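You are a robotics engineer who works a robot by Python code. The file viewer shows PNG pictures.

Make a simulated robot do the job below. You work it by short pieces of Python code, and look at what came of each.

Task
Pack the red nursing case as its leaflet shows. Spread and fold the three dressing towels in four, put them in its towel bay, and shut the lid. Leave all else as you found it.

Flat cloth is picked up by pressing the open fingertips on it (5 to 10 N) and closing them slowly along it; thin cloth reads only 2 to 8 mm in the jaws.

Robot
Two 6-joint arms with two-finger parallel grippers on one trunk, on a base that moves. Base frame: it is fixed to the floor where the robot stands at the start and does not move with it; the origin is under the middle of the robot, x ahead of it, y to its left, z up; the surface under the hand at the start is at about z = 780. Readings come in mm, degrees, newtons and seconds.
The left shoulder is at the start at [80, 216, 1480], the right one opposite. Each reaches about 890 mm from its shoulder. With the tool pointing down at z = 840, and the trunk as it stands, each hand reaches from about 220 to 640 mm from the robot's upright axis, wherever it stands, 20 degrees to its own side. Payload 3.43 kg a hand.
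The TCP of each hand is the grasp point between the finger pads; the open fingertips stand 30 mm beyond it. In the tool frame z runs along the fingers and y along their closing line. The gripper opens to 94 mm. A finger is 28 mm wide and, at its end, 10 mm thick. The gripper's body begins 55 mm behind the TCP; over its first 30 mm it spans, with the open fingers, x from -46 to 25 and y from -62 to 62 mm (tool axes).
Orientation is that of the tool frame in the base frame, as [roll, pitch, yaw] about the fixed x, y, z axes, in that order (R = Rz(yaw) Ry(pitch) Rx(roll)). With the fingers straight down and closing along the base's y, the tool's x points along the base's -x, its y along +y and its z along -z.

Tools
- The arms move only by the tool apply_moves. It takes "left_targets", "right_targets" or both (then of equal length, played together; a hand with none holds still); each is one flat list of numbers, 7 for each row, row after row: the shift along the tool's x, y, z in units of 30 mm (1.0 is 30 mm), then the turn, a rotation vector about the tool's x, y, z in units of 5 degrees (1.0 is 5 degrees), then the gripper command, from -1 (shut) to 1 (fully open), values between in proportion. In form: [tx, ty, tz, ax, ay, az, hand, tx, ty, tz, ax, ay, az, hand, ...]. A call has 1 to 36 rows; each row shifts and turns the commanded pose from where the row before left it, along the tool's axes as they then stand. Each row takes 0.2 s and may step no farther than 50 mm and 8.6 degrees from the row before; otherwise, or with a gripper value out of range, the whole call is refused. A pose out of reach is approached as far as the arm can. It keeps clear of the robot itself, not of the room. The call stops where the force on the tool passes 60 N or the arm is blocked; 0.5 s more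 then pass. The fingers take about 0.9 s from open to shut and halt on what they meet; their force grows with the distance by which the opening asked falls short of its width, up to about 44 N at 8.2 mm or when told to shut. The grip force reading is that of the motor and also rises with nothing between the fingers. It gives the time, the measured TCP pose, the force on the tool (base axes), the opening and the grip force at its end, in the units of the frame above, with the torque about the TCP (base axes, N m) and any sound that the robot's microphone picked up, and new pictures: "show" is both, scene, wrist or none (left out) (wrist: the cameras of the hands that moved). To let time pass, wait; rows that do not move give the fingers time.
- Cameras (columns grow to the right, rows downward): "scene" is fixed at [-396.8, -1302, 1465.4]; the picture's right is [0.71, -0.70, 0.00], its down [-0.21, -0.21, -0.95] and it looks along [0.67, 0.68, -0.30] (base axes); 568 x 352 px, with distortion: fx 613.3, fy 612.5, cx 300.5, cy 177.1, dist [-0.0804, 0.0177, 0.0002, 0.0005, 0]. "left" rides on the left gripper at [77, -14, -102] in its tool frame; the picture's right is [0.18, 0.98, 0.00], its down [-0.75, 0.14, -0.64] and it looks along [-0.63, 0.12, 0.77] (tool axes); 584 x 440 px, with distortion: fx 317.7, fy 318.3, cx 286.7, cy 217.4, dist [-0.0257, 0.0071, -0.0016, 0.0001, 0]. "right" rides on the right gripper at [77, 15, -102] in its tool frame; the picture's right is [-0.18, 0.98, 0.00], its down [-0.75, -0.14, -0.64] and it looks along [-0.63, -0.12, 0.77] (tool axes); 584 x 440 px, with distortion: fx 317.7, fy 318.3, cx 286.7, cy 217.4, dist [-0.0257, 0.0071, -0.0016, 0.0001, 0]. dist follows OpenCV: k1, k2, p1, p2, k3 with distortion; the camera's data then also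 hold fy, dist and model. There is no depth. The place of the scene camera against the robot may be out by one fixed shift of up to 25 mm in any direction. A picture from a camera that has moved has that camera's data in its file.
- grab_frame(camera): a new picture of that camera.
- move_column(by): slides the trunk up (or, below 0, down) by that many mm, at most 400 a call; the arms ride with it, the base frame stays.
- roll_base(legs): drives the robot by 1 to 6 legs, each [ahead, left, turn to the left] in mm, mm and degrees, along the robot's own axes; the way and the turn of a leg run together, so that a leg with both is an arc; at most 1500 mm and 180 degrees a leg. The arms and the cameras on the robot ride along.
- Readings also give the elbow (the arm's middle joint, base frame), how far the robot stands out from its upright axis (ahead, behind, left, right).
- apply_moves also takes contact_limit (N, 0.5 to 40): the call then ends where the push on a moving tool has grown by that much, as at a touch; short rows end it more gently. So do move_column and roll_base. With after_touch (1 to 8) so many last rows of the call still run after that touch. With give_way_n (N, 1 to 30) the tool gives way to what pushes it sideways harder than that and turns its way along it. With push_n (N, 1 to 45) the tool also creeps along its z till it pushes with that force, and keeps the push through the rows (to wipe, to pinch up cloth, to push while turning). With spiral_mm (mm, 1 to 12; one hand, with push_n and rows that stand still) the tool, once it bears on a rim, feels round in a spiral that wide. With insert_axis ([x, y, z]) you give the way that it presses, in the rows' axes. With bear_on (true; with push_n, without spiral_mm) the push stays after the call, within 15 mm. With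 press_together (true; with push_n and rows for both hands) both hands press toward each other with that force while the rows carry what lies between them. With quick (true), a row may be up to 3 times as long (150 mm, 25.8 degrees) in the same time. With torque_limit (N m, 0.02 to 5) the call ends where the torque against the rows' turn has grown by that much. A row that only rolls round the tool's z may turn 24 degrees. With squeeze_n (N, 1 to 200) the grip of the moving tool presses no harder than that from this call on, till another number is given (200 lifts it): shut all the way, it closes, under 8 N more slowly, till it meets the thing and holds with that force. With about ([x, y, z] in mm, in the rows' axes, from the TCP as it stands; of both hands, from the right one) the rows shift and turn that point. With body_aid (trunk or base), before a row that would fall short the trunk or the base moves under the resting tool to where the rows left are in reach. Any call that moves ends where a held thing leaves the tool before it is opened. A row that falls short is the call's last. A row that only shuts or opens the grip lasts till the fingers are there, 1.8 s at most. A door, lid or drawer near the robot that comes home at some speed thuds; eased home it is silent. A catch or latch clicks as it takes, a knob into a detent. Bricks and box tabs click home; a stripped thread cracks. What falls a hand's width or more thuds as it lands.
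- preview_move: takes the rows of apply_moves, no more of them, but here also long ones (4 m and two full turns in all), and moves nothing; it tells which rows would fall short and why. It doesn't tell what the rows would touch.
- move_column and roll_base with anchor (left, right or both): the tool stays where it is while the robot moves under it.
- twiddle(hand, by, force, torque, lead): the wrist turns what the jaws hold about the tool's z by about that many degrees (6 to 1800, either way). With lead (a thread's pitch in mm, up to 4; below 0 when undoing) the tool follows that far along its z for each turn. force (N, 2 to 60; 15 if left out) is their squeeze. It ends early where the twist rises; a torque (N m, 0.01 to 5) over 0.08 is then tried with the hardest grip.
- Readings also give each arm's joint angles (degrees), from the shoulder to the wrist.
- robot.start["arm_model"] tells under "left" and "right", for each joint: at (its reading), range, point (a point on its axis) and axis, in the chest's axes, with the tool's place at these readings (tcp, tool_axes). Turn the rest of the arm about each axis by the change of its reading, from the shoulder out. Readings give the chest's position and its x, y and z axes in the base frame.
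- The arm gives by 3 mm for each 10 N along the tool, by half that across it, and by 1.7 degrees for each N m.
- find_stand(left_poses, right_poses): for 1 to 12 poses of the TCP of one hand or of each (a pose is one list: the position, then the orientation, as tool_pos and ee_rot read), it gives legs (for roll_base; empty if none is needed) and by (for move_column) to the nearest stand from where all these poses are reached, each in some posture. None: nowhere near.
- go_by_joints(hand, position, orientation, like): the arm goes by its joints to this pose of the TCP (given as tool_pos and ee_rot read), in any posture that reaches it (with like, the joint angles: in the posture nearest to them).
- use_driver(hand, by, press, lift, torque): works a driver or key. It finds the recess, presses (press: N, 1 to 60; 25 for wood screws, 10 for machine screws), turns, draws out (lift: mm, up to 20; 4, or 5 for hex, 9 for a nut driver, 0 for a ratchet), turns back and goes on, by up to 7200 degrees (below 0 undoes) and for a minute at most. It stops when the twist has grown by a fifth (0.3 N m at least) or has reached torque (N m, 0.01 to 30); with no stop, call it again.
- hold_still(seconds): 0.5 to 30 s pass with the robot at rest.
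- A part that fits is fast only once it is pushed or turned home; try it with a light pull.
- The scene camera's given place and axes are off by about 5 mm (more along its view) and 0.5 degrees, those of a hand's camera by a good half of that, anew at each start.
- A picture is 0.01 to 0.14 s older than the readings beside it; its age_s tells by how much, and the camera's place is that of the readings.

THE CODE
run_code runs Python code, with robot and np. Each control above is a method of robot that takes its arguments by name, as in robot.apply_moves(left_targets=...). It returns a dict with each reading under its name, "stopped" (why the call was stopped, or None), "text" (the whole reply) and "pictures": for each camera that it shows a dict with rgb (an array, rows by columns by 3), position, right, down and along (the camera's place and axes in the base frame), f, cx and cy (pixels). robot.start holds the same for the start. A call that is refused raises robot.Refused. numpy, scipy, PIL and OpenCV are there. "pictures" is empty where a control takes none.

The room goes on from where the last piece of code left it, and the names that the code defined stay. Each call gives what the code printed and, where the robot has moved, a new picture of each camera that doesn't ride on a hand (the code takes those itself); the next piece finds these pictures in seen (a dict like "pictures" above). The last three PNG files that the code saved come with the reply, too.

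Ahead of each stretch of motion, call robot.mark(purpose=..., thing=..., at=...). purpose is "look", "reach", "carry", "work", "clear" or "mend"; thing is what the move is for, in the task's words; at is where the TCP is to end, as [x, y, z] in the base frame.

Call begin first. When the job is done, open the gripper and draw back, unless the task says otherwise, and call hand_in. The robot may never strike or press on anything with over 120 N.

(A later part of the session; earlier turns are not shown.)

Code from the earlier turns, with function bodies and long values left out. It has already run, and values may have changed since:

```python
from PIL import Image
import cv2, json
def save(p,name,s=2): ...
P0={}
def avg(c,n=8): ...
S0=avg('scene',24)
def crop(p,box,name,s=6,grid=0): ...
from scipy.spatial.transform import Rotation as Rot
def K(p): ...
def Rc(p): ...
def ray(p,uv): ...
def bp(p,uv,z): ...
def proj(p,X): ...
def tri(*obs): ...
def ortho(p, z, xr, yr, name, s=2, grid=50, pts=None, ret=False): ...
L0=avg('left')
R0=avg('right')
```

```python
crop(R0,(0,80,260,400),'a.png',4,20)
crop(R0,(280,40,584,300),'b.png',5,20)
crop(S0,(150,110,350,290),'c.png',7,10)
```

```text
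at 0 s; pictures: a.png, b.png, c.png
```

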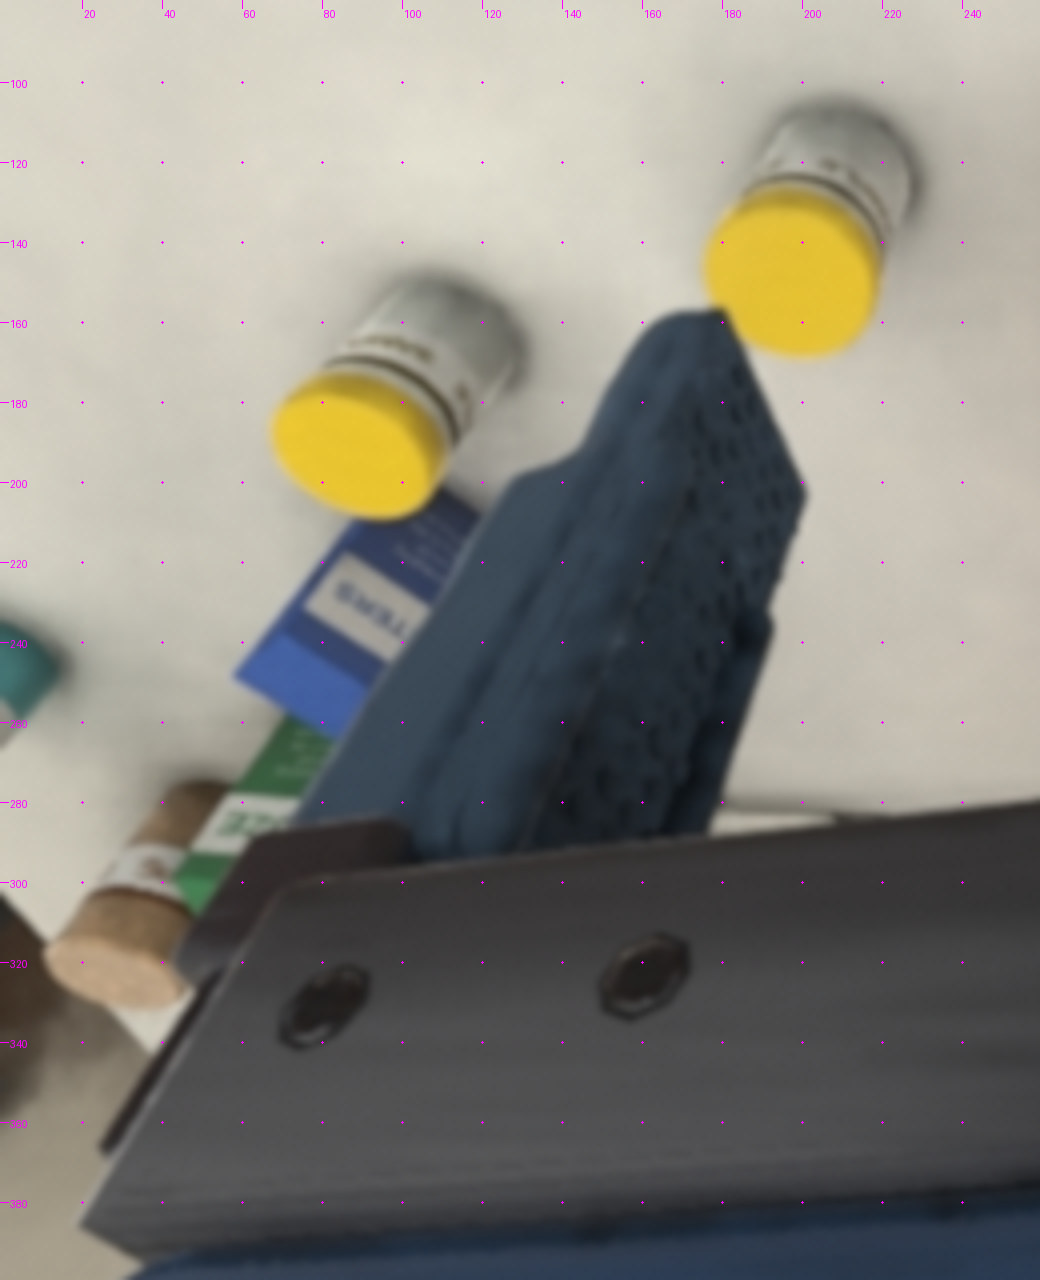

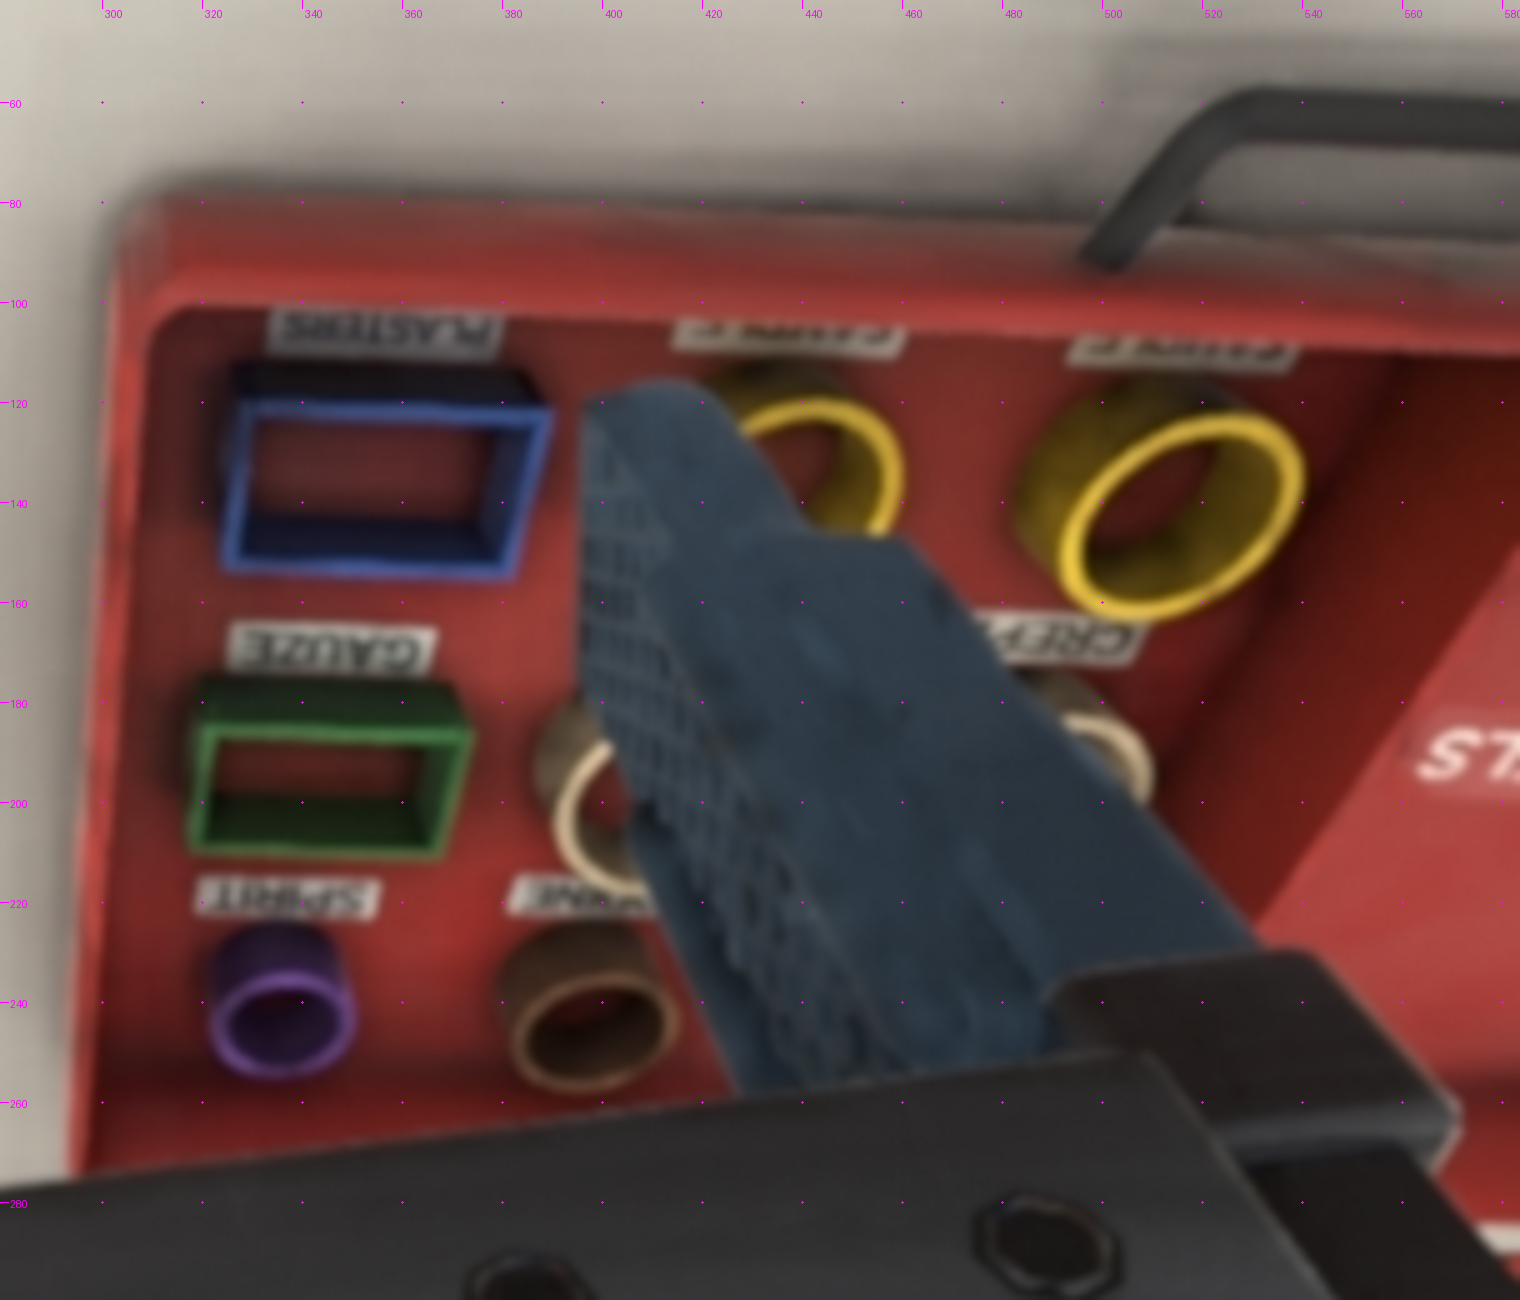

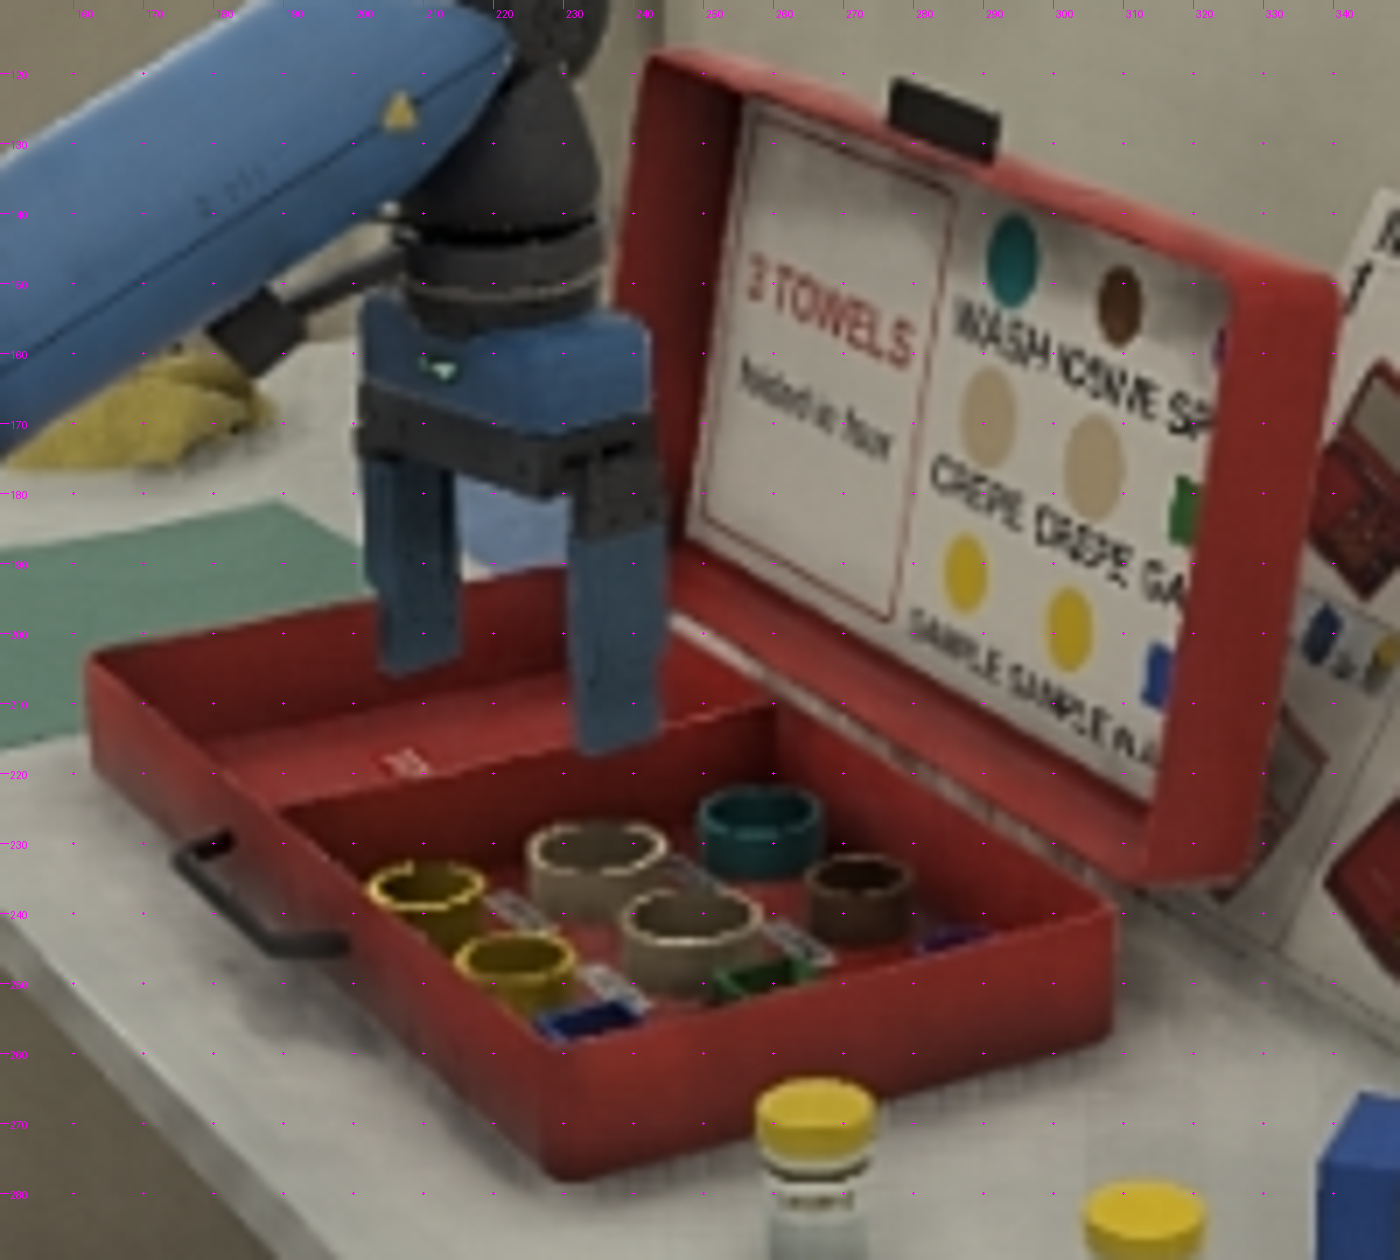

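```python
for n,a,b in [('sA',(516,143),(210.5,236.3)),('io',(398.3,246),(272.2,234.3)),('s1',(197.5,150.5),(266,266.7)),('s2',(88,194),(313,282)),('corner',(307,99),(228,258)),('crepe1',(29,323),(441.5,281))]:
    print(n,tri((R0,a),(S0,b)))
print('green',tri((L0,(465,172)),(S0,(189,181))))
print('divider back',tri((L0,(113,50)),(S0,(260,209.5))))
for y in (-248.4-57,-248.4+47):
    print(proj(S0,[[389.1-14,y,970.3],[389.1+14,y,970.3]]))
for y in (-248.4-47,-248.4+47):
    print(proj(R0,[[389.1-14,y,970.3],[389.1+14,y,970.3]]))
crop(L0,(0,0,400,320),'a.png',4,20)
```

```text
sA (array([506.7, -32.7, 809. ]), [6.280583180252935, 6.280583180252753])
io (array([ 637.5, -143.1,  807.7]), [4.42920630273067, 4.42920630273076])
s1 (array([ 438.2, -340.2,  845.6]), [5.550699894643187, 5.5506998946431905])
s2 (array([ 463.2, -467.7,  844.5]), [4.364017054558604, 4.364017054558726])
corner (array([ 410.3, -236. ,  843.4]), [4.769178811692507, 4.769178811692645])
crepe1 (array([ 647.3, -676. ,  856.3]), [2.624845965120213, 2.6248459651200653])
green (array([785.2, 475.8, 788.9]), [9.265650463090878, 9.265650463090946])
divider back (array([688.5, -29.5, 836.2]), [7.358336793904895, 7.358336793905109])
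[[230.8 220.6]
 [240.7 217.3]]
[[202.7 208.8]
 [212.4 205.8]]
[[180.8 155.8]
 [201.8 202.7]]
[[385.5 120.4]
 [384.8 174.6]]
at 0 s; pictures: a.png
```

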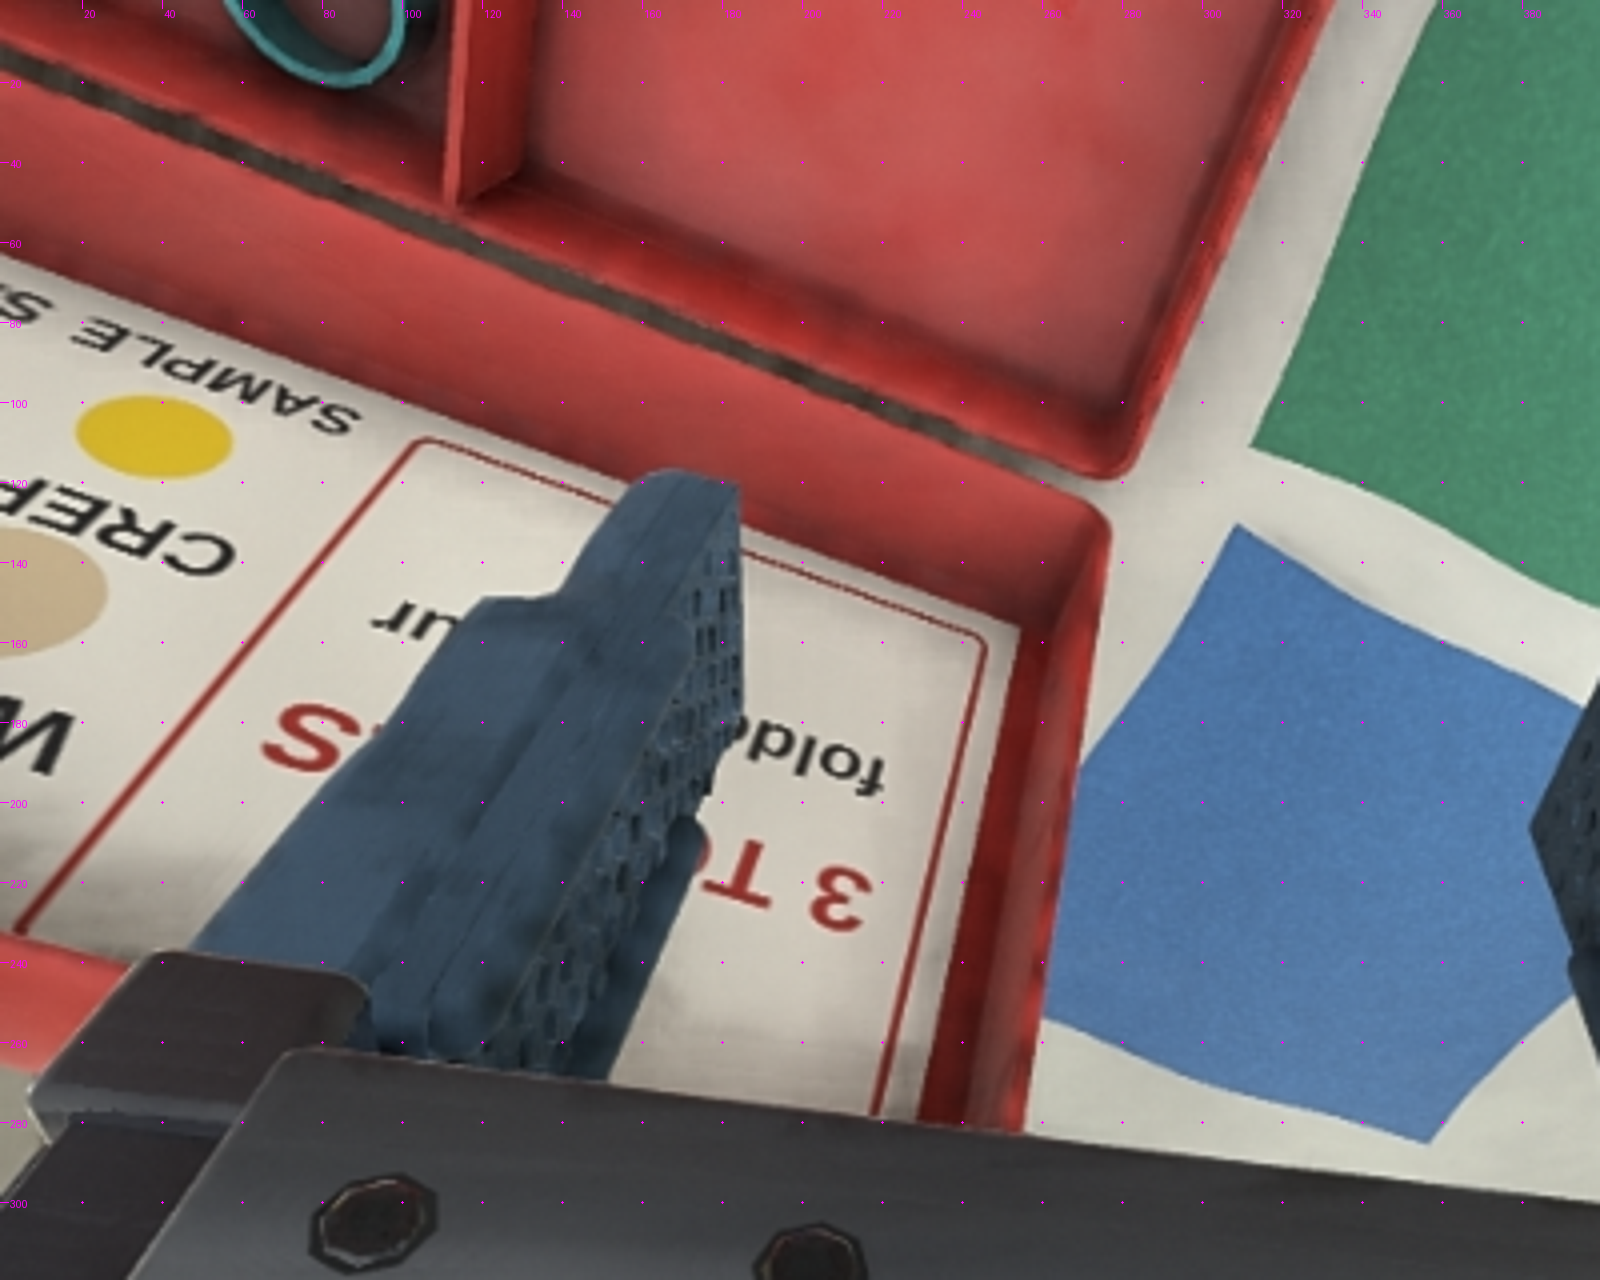

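```python
S=dict(S0); S['position']=S0['position']-4.5*S0['right']+6.4*S0['down']
for n,uv,z in [('FR',(228,258),840),('FL',(162,203),840),('BR',(308.5,239),840),('divF',(188,225),840),('FRb',(229,278),780),('BRb',(308,257),780),('tabBR',(568,301),780),('tabFL',(100,195),780),('tabF',(250,352),780),('tabR',(455,350),780),
  ('leafR',(385,281),780),('leafL',(316,239),780),('stand',(431,259),780),('spirit',(481,276),780),('crepe2',(501.5,292),780),('crepe1',(439.5,311),780),('wash',(424,331),780),('gauze',(400,303),780),('pl',(346,304),780)]:
    print(n,bp(S,uv,z))
print(bp(L0,(277,118),840),bp(L0,(113,50),840),bp(L0,(332,0),840))
def onplane(p,uv,P,n):
    d=ray(p,uv);o=p['position'];return o+d*((np.array(P)-o)@n)/(d@n)
th=np.radians(-12);eu=np.array([np.cos(th),np.sin(th),0]);ev=np.array([-np.sin(th),np.cos(th),0])
FR=bp(S,(228,258),840);FL=bp(S,(162,203),840)
for n,uv in [('lidTopR',(327,151)),('lidTopRback',(341,150)),('lidBotR',(312,235)),('lidBotRback',(327,232))]:
    print(n,onplane(S,uv,FR,ev))
print('lidTopL',onplane(S,(243,118),FL,ev))
print('leaflet top',onplane(S,(453,173),bp(S,(385,281),780),ev))
```

```text
FR [ 408.1 -238.5  840. ]
FL [506.4 201.2 840. ]
BR [ 624.9 -292.6  840. ]
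divF [461.    1.8 840. ]
FRb [ 417.2 -227.2  780. ]
BRb [ 639.  -277.2  780. ]
tabBR [ 886.1 -861.5  780. ]
tabFL [486.4 564.  780. ]
tabF [ 249.3 -503.8  780. ]
tabR [ 536.4 -781.9  780. ]
leafR [ 673.2 -503.   780. ]
leafL [ 739.1 -209.7  780. ]
stand [ 855.8 -511.3  780. ]
spirit [ 859.8 -654.3  780. ]
crepe2 [ 819.5 -730.8  780. ]
crepe1 [ 643.9 -675.8  780. ]
wash [ 551.9 -698.5  780. ]
gauze [ 611.9 -592.9  780. ]
pl [ 523.3 -510.3  780. ]
[724.5 167.7 840. ] [680.7 -23.  840. ] [592.7 201.8 840. ]
lidTopR [ 684.6 -297.3 1061.3]
lidTopRback [ 727.  -306.3 1057.6]
lidBotR [ 642.1 -288.2  844.6]
lidBotRback [ 688.  -298.   842.3]
lidTopL [ 778.4  143.4 1064.7]
leaflet top [ 873.1 -545.5 1017.4]
at 0 s; pictures: none, as the robot has not moved
```

```python
from scipy.optimize import least_squares
AM=robot.start['arm_model']
def fk(h,q):
    m=AM[h];R=np.eye(3);t=np.zeros(3);pts=[]
    for i in range(7):
        pt=np.array(m['point'][i]);pts.append(R@pt+t)
        a=np.array(m['axis'][i])
        if i==2: continue
        Ri=Rot.from_rotvec(a/np.linalg.norm(a)*np.radians(q[i]-m['at'][i])).as_matrix()
        t=t+R@(pt-Ri@pt);R=R@Ri
    return R@np.array(m['tcp'])+t,R@np.array(m['tool_axes']).T,pts
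def Rz(a): return Rot.from_euler('z',a,degrees=True).as_matrix()
def ik(h,pos,R,stand,q0=None):
    x,y,hd,zs=stand;B=Rz(hd);p=B.T@(np.array(pos)-[x,y,zs]);Rl=B.T@R
    rg=np.array(AM[h]['range']);idx=[0,1,3,4,5,6]
    if q0 is None:
        az=np.degrees(np.arctan2(p[1]-(216 if h=='left' else -216),p[0]-80));s=1 if h=='left' else -1
        q0=np.array([np.clip(s*az,-100,100),20,0,70,0,-90,0.])
    def f(v):
        q=np.zeros(7);q[idx]=v;a,b,_=fk(h,q)
        return np.r_[a-p,200*Rot.from_matrix(b@Rl.T).as_rotvec()]
    r=least_squares(f,np.clip(np.array(q0)[idx],rg[idx,0]+.1,rg[idx,1]-.1),bounds=(rg[idx,0],rg[idx,1]),max_nfev=60)
    q=np.zeros(7);q[idx]=r.x
    return q,np.linalg.norm(r.fun),[B@w+[x,y,zs] for w in fk(h,q)[2]]
TH=-12.5
def W(u,v,z): return Rz(TH)@np.array([u,v,z],float)
def U(p): return Rz(-TH)@np.array(p,float)
DOWN=np.diag([-1.,1,-1])
def ori(yaw=0,tilt=0,roll=0):
    # yaw relative to the table; tilt>0: fingers point forward; roll>0: fingers point left
    return Rz(TH+yaw)@Rot.from_euler('y',-tilt,degrees=True).as_matrix()@Rot.from_euler('x',roll,degrees=True).as_matrix()@DOWN
print(ori(12.5,20)[:,2])
T={'spirit':(981,-453,855),'crepe2':(958,-536,855),'crepe1':(774,-520,855),'wash':(690,-562,860),'gauze':(725,-446,855),'pl':(621,-385,855),'s2':(553,-356,845),'s1':(501,-237,845),'Ssp':(652,-78,855),'Swa':(652,78,860),'SsA':(500,78,845),'Spl':(500,-78,855)}
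for (u,v,hd,zs) in [(200,-230,30,1340),(170,-200,25,1340),(150,-200,20,1330)]:
    c=W(u,v,0);st=(c[0],c[1],TH+hd,zs);print('stand',u,v,hd,zs)
    for n,p in T.items():
        o=[]
        for tilt in (0,15):
            for dz in (0,100):
                q,e,pts=ik('right',W(*p)+[0,0,dz],ori(0,tilt),st);o.append(round(e))
        print('  ',n,o,q)
print(robot.find_stand(right_poses=[list(W(981,-453,855))+[180,0,180+TH]]))
```

```text
[ 0.3  0.  -0.9]
stand 200 -230 30 1340
   spirit [0, 0, 0, 0] [ 37.9  36.8   0.   74.4   2.  -96.4  -7.4]
   crepe2 [0, 0, 0, 0] [ 46.8  36.    0.   75.9   4.3 -97.5 -15.7]
   crepe1 [0, 36, 0, 0] [  52.6    9.8    0.   117.7    6.2 -113.4  -19.4]
   wash [0, 46, 0, 8] [  65.4    1.2    0.   128.3    9.7 -115.   -30.1]
   gauze [0, 44, 0, 1] [  43.2   -0.3    0.   130.1    3.7 -115.   -11.2]
   pl [0, 41, 0, 0] [  32.4  -18.6    0.   147.     0.7 -113.4   -2.1]
   s2 [0, 28, 0, 32] [  19.7  -29.1    0.   147.    -3.2 -106.7    9.2]
   s1 [0, 28, 0, 14] [ -33.7  -25.5    0.   147.   -15.7 -115.    56.5]
   Ssp [0, 39, 0, 8] [ -23.4    8.4    0.   118.2  -13.6 -115.    46.2]
   Swa [0, 5, 0, 0] [ -34.    29.1    0.    88.9  -14.4 -110.7   58. ]
   SsA [0, 19, 0, 6] [ -51.3   20.7    0.    98.9  -16.7 -115.    73.4]
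   Spl [0, 45, 0, 28] [ -46.8   -4.9    0.   131.3  -17.3 -115.    67. ]
stand 170 -200 25 1340
   spirit [20, 0, 0, 0] [ 33.7  45.5   0.   58.4   2.2 -89.1  -8.5]
   crepe2 [16, 0, 0, 0] [ 42.   44.6   0.   60.    4.3 -90.3 -16.4]
   crepe1 [0, 25, 0, 0] [  47.2   16.2    0.   108.5    6.  -110.7  -19.4]
   wash [0, 41, 0, 3] [  58.4    8.5    0.   120.     9.1 -115.   -28.5]
   gauze [0, 39, 0, 0] [  39.     6.4    0.   122.1    3.9 -113.9  -11.9]
   pl [0, 44, 0, 0] [  30.7  -10.8    0.   140.8    1.6 -115.    -4.8]
   s2 [0, 33, 0, 8] [  23.   -23.3    0.   147.    -0.6 -109.7    1.7]
   s1 [0, 31, 0, 7] [ -22.7  -23.     0.   147.   -12.4 -114.2   41.8]
   Ssp [0, 35, 0, 2] [ -21.9   11.7    0.   114.7  -12.1 -115.    40.6]
   Swa [0, 0, 0, 0] [ -33.9   30.2    0.    87.   -13.5 -108.8   53.5]
   SsA [0, 19, 0, 3] [ -50.5   20.2    0.   100.1  -16.2 -115.    67.9]
   Spl [0, 45, 0, 22] [ -43.2   -4.     0.   131.1  -16.2 -115.    59.1]
stand 150 -200 20 1330
   spirit [40, 17, 6, 0] [ 27.   53.8   0.   44.    1.8 -83.   -7. ]
   crepe2 [34, 11, 1, 0] [ 34.8  51.9   0.   47.9   3.8 -85.2 -14.7]
   crepe1 [0, 22, 0, 0] [  38.9   20.8    0.   103.5    5.1 -110.   -16.5]
   wash [0, 42, 0, 3] [  48.9   12.5    0.   116.6    8.  -115.   -24.6]
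   gauze [0, 40, 0, 0] [  30.7   11.6    0.   117.2    3.  -114.    -9.1]
   pl [0, 50, 0, 6] [  22.1   -5.5    0.   137.     0.6 -115.    -1.7]
   s2 [0, 42, 0, 0] [  14.5  -16.6    0.   145.5   -1.6 -114.     4.7]
   s1 [0, 41, 0, 5] [ -22.7  -17.7    0.   145.5  -11.2 -115.    36.7]
   Ssp [0, 33, 0, 0] [ -24.7   17.5    0.   108.6  -11.6 -114.9   38.8]
   Swa [0, 0, 0, 0] [ -36.5   35.5    0.    79.6  -13.  -106.3   51.8]
   SsA [0, 17, 0, 0] [ -51.9   24.4    0.    95.7  -15.7 -114.5   64.6]
   Spl [0, 49, 0, 23] [ -43.6    0.8    0.   127.6  -15.8 -115.    54.6]
{'stopped': None, 'text': 'legs: [[150.0, -300.0, 0.0], [0.0, 0.0, 15.0]]\nby: -300.0', 'legs': [[150.0, -300.0, 0.0], [0.0, 0.0, 15.0]], 'by': -300.0, 'pictures': {}}
at 0 s; pictures: scene
```

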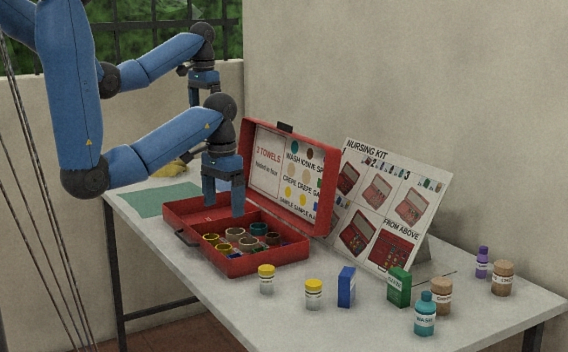

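```python
def eul(R): return list(Rot.from_matrix(R).as_euler('xyz',degrees=True))
for u,v in [(1040,-450),(1100,-300),(1200,0),(1000,400),(1100,400)]:
    r=robot.find_stand(right_poses=[list(W(u,v,855))+eul(ori())]) if v<=0 else robot.find_stand(left_poses=[list(W(u,v,815))+eul(ori())])
    print(u,v,r['text'].replace('\n',' '), U(r['legs'][0][:2]+[0]) if r.get('legs') else None)
for (u,v,hd,zs) in [(190,-220,25,1400),(170,-200,25,1380),(150,-200,20,1350)]:
    c=W(u,v,0);st=(c[0],c[1],TH+hd,zs);print('stand',u,v,hd,zs)
    for n,p in T.items():
        o=[]
        for tilt in (15,20,25):
            for dz in (0,110):
                q,e,pts=ik('right',W(*p)+[0,0,dz],ori(0,tilt),st);o.append(round(e))
        print('  ',n,o,q)
```

```text
1040 -450 legs: None by: None None
1100 -300 legs: None by: None None
1200 0 legs: None by: None None
1000 400 legs: [[300.0, 375.0, 0.0], [0.0, 0.0, -90.0]] by: -300.0 [211.7 431.    0. ]
1100 400 legs: None by: None None
stand 190 -220 25 1400
   spirit [0, 0, 0, 0, 0, 0] [ 32.5  32.9   0.   70.    3.2 -78.1  -7.5]
   crepe2 [0, 0, 0, 0, 0, 0] [ 41.6  31.9   0.   71.6   7.  -79.6 -16.4]
   crepe1 [0, 0, 0, 0, 0, 0] [ 47.5   3.8   0.  112.9   9.3 -93.4 -20. ]
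   wash [0, 0, 0, 0, 0, 0] [ 60.8  -4.    0.  122.6  14.4 -97.7 -31.2]
   gauze [0, 0, 0, 0, 0, 0] [ 37.7  -6.8   0.  124.5   5.3 -93.2 -11.2]
   pl [0, 0, 0, 0, 0, 0] [ 26.  -25.9   0.  139.4   0.4 -88.5  -0.9]
   s2 [0, 0, 0, 0, 0, 0] [ 12.2 -39.3   0.  143.9  -5.5 -80.3  12.6]
   s1 [0, 0, 0, 0, 0, 0] [-42.1 -31.    0.  140.3 -23.2 -98.4  61.5]
   Ssp [0, 0, 0, 0, 0, 0] [ -30.1    5.2    0.   111.2  -20.6 -100.8   48.4]
   Swa [0, 0, 0, 0, 0, 0] [-40.2  26.2   0.   82.1 -22.7 -96.7  60.2]
   SsA [0, 0, 0, 0, 0, 0] [ -57.5   18.8    0.    90.8  -25.7 -104.6   74.9]
   Spl [0, 0, 0, 0, 0, 0] [ -53.8   -4.1    0.   121.7  -26.2 -110.4   67.9]
stand 170 -200 25 1380
   spirit [1, 0, 0, 0, 0, 0] [ 34.2  37.6   0.   65.3   4.  -78.2  -9.2]
   crepe2 [0, 0, 0, 0, 0, 0] [ 42.9  37.1   0.   66.3   7.6 -79.5 -17.8]
   crepe1 [0, 0, 0, 0, 0, 0] [ 49.1   8.9   0.  110.3  10.  -96.1 -21. ]
   wash [0, 0, 0, 0, 0, 0] [  61.6    1.6    0.   120.4   14.8 -101.1  -31. ]
   gauze [0, 0, 0, 0, 0, 0] [ 40.4  -1.7   0.  123.1   6.5 -97.2 -13.2]
   pl [0, 0, 0, 0, 0, 0] [ 31.6 -20.6   0.  139.8   2.8 -94.4  -5.8]
   s2 [0, 0, 0, 0, 0, 0] [ 22.5 -34.8   0.  145.8  -1.1 -86.    2.3]
   s1 [0, 0, 0, 0, 0, 0] [-32.  -31.6   0.  144.3 -21.  -97.9  51.3]
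   Ssp [0, 0, 0, 0, 0, 0] [ -25.7    5.8    0.   114.4  -19.6 -102.9   43.4]
   Swa [0, 0, 0, 0, 0, 0] [-37.2  25.5   0.   86.9 -22.3 -99.4  56. ]
   SsA [0, 0, 0, 0, 0, 0] [ -54.7   17.1    0.    97.   -25.8 -107.5   70.3]
   Spl [0, 7, 0, 0, 0, 0] [ -49.2   -5.1    0.   126.6  -26.  -112.1   62.3]
stand 150 -200 20 1350
   spirit [13, 0, 3, 0, 0, 0] [ 27.4  45.    0.   57.1   3.2 -77.3  -7.4]
   crepe2 [8, 0, 0, 0, 0, 0] [ 35.7  43.7   0.   59.5   6.7 -79.2 -15.5]
   crepe1 [0, 0, 0, 0, 0, 0] [ 40.4  14.7   0.  108.2   8.6 -99.2 -17.3]
   wash [0, 0, 0, 0, 0, 0] [  51.5    7.     0.   119.8   13.2 -104.8  -25.6]
   gauze [0, 0, 0, 0, 0, 0] [  31.7    5.1    0.   121.2    5.  -101.7   -9.6]
   pl [0, 1, 0, 0, 0, 0] [  22.3  -12.     0.   139.3    1.  -102.3   -1.9]
   s2 [0, 0, 0, 0, 0, 0] [ 13.4 -25.3   0.  146.7  -2.8 -96.6   5.7]
   s1 [0, 0, 0, 0, 0, 0] [ -30.1  -23.     0.   145.4  -19.6 -104.8   42.1]
   Ssp [0, 0, 0, 0, 0, 0] [ -28.1   12.6    0.   111.3  -19.1 -105.7   39.9]
   Swa [0, 0, 0, 0, 0, 0] [-39.5  31.5   0.   82.5 -21.7 -99.9  53.1]
   SsA [0, 0, 0, 0, 0, 0] [ -55.8   21.8    0.    95.7  -25.7 -109.    65.5]
   Spl [0, 18, 0, 9, 0, 1] [ -48.9    0.9    0.   126.2  -25.8 -115.    55.3]
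at 0 s; pictures: scene
```

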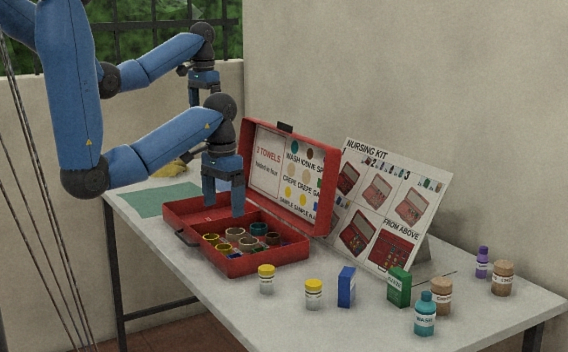

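```python
ST=dict(robot.start); GR={'left':94.,'right':94.}
def upd(r):
    for k,v in r.items():
        if k not in('pictures','text'): ST[k]=v
    return r
def pos(h): return np.array(ST[h+'_tool_pos'],float)
def rot(h): return Rot.from_euler('xyz',ST[h+'_ee_rot'],degrees=True).as_matrix()
def wp(p=None,R=None,g=None,v=38,w=7,t=0): return dict(p=p,R=R,g=g,v=v,w=w,t=t)
def knots(h,wps):
    p=pos(h);R0_=rot(h);R=R0_;g=GR[h];X=[np.r_[p,0,0,0,g]];ts=[]
    for w in wps:
        p2=p if w['p'] is None else np.array(w['p'],float);R2=R if w['R'] is None else w['R'];g2=g if w['g'] is None else w['g']
        a=np.degrees(Rot.from_matrix(R.T@R2).magnitude())
        ts.append(max(np.linalg.norm(p2-p)/w['v'],a/w['w'],w['t'],1e-3))
        X.append(np.r_[p2,Rot.from_matrix(R2@R0_.T).as_rotvec(),g2]);p,R,g=p2,R2,g2
    return np.array(X),np.array(ts)
def plan(paths,sm=2.0):
    Ks={h:knots(h,w) for h,w in paths.items()}
    if len(Ks)==2 and len(Ks['left'][1])==len(Ks['right'][1]):
        ts=np.maximum(Ks['left'][1],Ks['right'][1]);Ks={h:(Ks[h][0],ts) for h in Ks}
    Tm=max(k[1].sum() for k in Ks.values());n=max(1,int(np.ceil(Tm+sm-1e-6)));out={}
    for h,(X,ts) in Ks.items():
        tk=np.r_[0,np.cumsum(ts)]*(n-sm)/ts.sum() if n>sm else np.r_[0,np.cumsum(ts)]
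        rows=[];p=X[0,:3];R0_=rot(h);R=R0_
        for i in range(1,n+1):
            tt=i-np.linspace(0,sm,21)
            x=np.array([np.interp(tt,tk,X[:,j]).mean() for j in range(7)])
            R2=Rot.from_rotvec(x[3:6]).as_matrix()@R0_
            rows.append(np.r_[R.T@(x[:3]-p)/30,np.degrees(Rot.from_matrix(R.T@R2).as_rotvec())/5,np.clip(x[6]/47-1,-1,1)]);p,R=x[:3],R2
        out[h]=np.array(rows)
    return out
def rep(r,hs=('left','right')):
    print('t',ST['time'],'stopped:',r['stopped'])
    for h in hs:
        e=Rot.from_matrix(Rz(-TH)@rot(h)@DOWN.T).as_euler('xyz',degrees=True)
        print(' ',h,'uvz',U(pos(h)),'yaw/tilt/roll',np.array([e[2],-e[1],e[0]]),'F',U(ST[h+'_contact_force']),'gap',ST[h+'_finger_gap'],'gf',ST[h+'_grasp_force'])
    for l in r['text'].split('\n'):
        if not l.startswith(('left_','right_','time','chest','stands','trunk travel','robot x')) and l.strip(): print('  >',l)
def go(sm=2.0,pre=False,quiet=False,left=None,right=None,**kw):
    paths={h:w for h,w in(('left',left),('right',right)) if w}
    rows=plan(paths,sm);n=len(next(iter(rows.values())))
    if pre:
        for_={h+'_targets':[float(x) for x in rows[h][:36].ravel()] for h in rows}
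        t=robot.preview_move(**for_)['text'];print(n,t);return t
    for i in range(0,n,36):
        r=upd(robot.apply_moves(**{h+'_targets':[float(x) for x in rows[h][i:i+36].ravel()] for h in rows},**kw))
        for h in rows: GR[h]=(rows[h][min(i+35,n-1),6]+1)*47
        if r['stopped']: break
    if not quiet: rep(r,list(rows))
    return r
STAND=(185,-220,25)
def before(p,R,dz=80):
    c=W(STAND[0],STAND[1],0);B=Rz(TH+STAND[2]);return B.T@(p-c)+[0,0,dz],B.T@R
pl,Rl=before(W(380,400,1030),ori(10,20));pr,Rr=before(W(660,-440,1000),ori(0,15))
print(pl,pr)
go(left=[wp(pl,Rl)],right=[wp(pr,Rr)],pre=True)
```

```text
[ 438.8  479.5 1110. ] [ 337.5 -400.1 1080. ]
12 left hand would fall short: row 2, 3, 4, 5, 6, 7, 8, 9, 10, 11 (row 2: joint 5 at its end (1 is at the shoulder); short by 28.0 mm and 2.0 degrees; another posture of the arm reaches the last pose; with body_aid the robot looks for a place from which the rows are in reach)
at 0 s; pictures: scene
```

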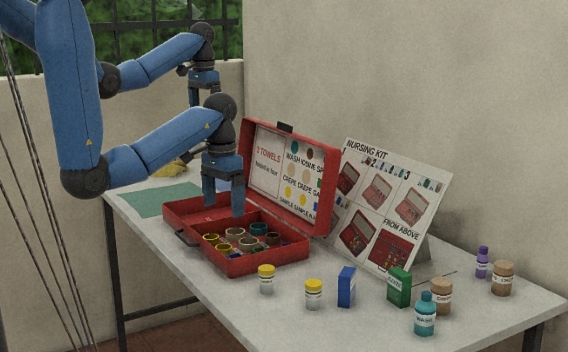

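```python
pl,Rl=before(W(380,400,1000),ori(20,22))
lw=[wp([590,260,1095],ori(12,16),w=8),wp(pl,Rl)]
t=go(left=lw,right=[wp(pr,Rr)],pre=True)
```

```text
12 every row is in reach
at 0 s; pictures: scene
```

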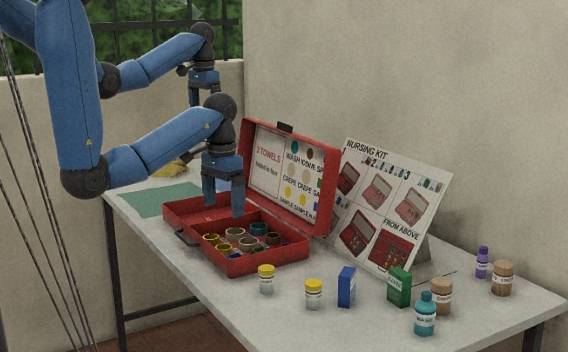

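```python
robot.mark(purpose='reach',thing='spirit bottle',at=[float(x) for x in pr])
r=go(left=lw,right=[wp(pr,Rr)])
print(ST['stands out'])
def look(c,n=4):
    p=avg(c,n)
    if c!='scene': p['tcp']=pos(c);p['R']=rot(c);p['gap']=ST[c+'_finger_gap']
    return p
def show(p,name,s=2.5,flip=True):
    im=Image.fromarray(p['rgb'])
    if flip: im=im.rotate(180)
    im.resize((int(im.width*s),int(im.height*s)),Image.BICUBIC).save(name)
L1=look('left');R1=look('right');S1=look('scene',10)
show(L1,'a.png',2);show(R1,'b.png',2);show(S1,'c.png',3,False)
```

```text
t 2.9 stopped: None
  left uvz [ 324.2  563.6 1080.3] yaw/tilt/roll [ 7.6 21.9 -0.1] F [-0.3  0.2  0.2] gap 94.0 gf 0.1
  right uvz [ 416.1 -317.8 1079.9] yaw/tilt/roll [-12.6  14.9   0.1] F [-0.9  1.2  0.5] gap 94.0 gf 0.1
  > left joints allow a turn about the tool's z of: [130.0, -210.0]
  > right joints allow a turn about the tool's z of: [180.0, -160.0]
[470.0, 330.0, 540.0, 460.0]
at 3 s; pictures: scene, a.png, b.png, c.png
```

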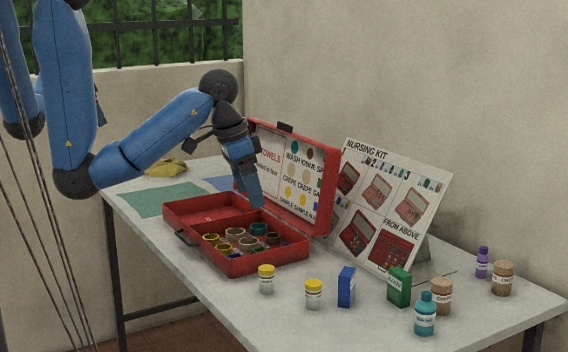

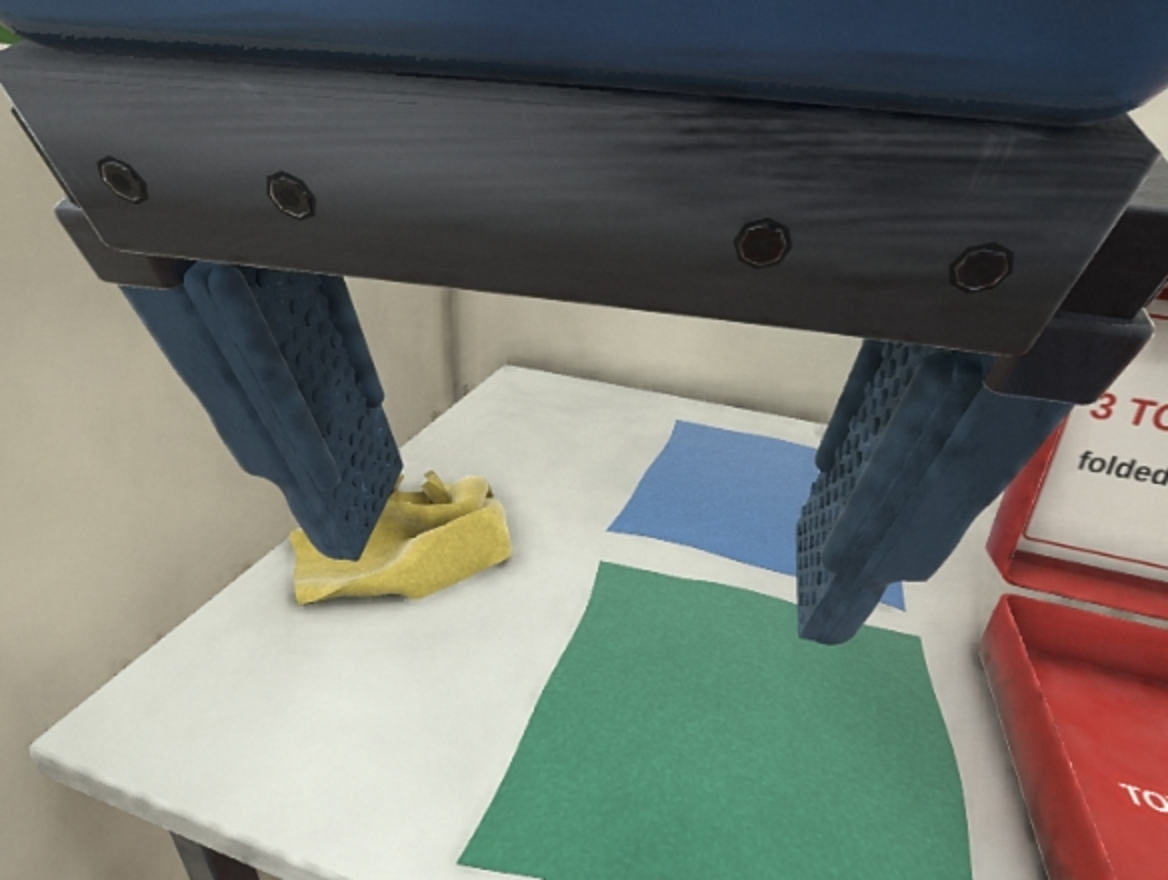

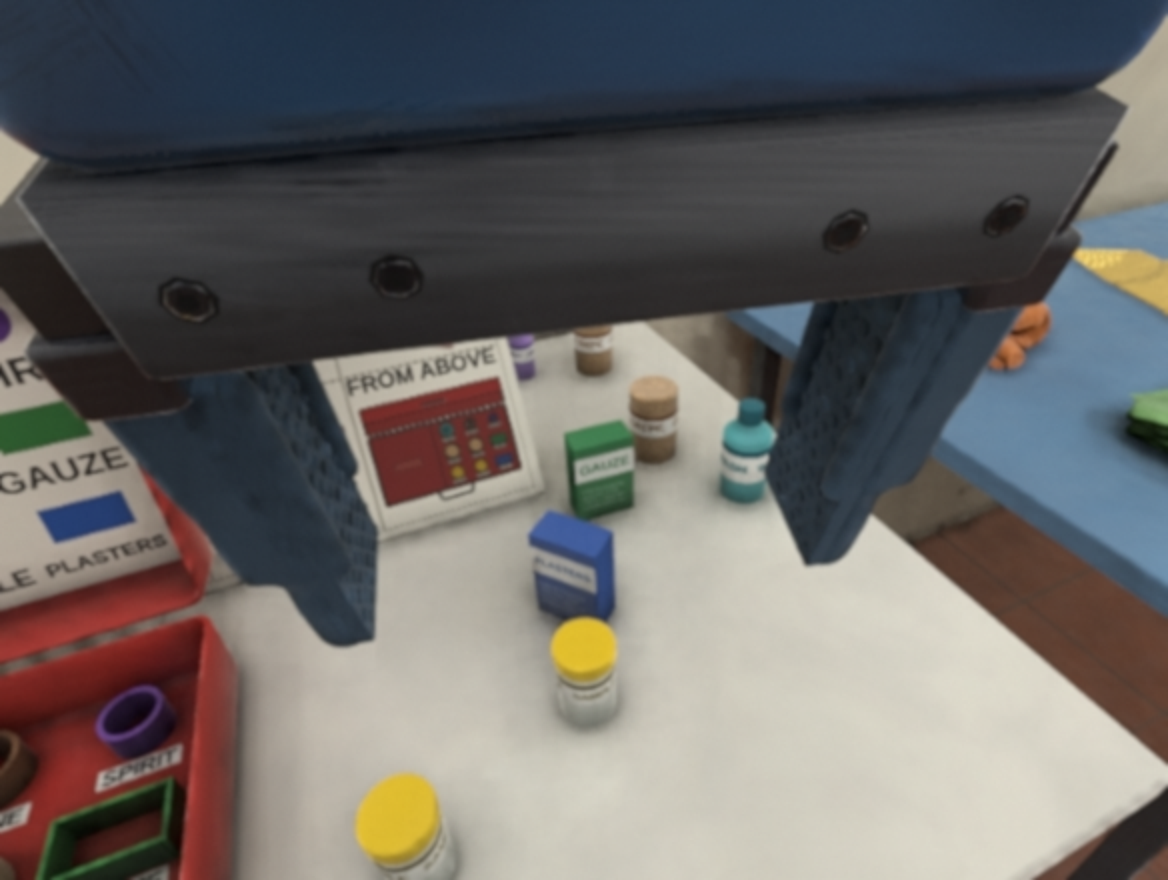

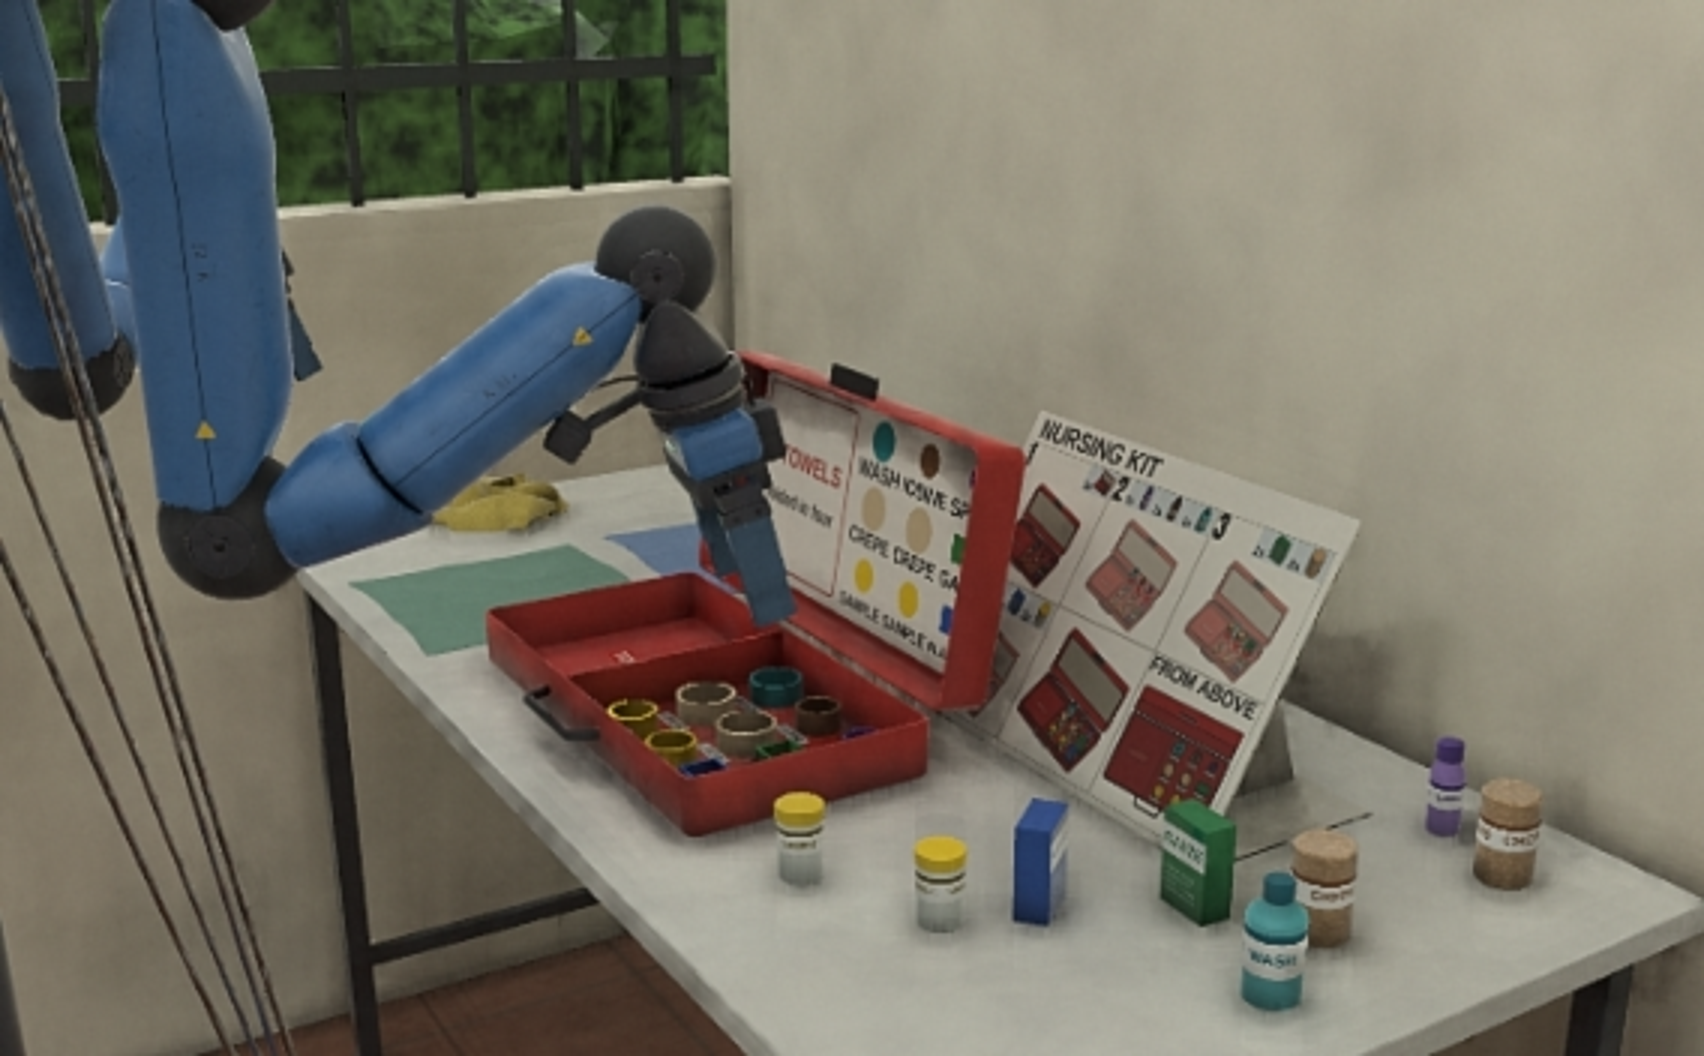

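```python
def tf(p):
    q=dict(p)
    for k in('position','right','down','along'): q[k]=U(p[k])
    return q
ortho(tf(L1),780,(300,1120),(200,1000),'a.png',1.5)
ortho(tf(R1),780,(300,1120),(-1000,50),'b.png',1.3)
S=dict(S1); S['position']=S1['position']-4.5*S1['right']+6.4*S1['down']
ortho(tf(S),780,(300,1120),(-800,1000),'c.png',1)
```

```text
at 3 s; pictures: a.png, b.png, c.png
```

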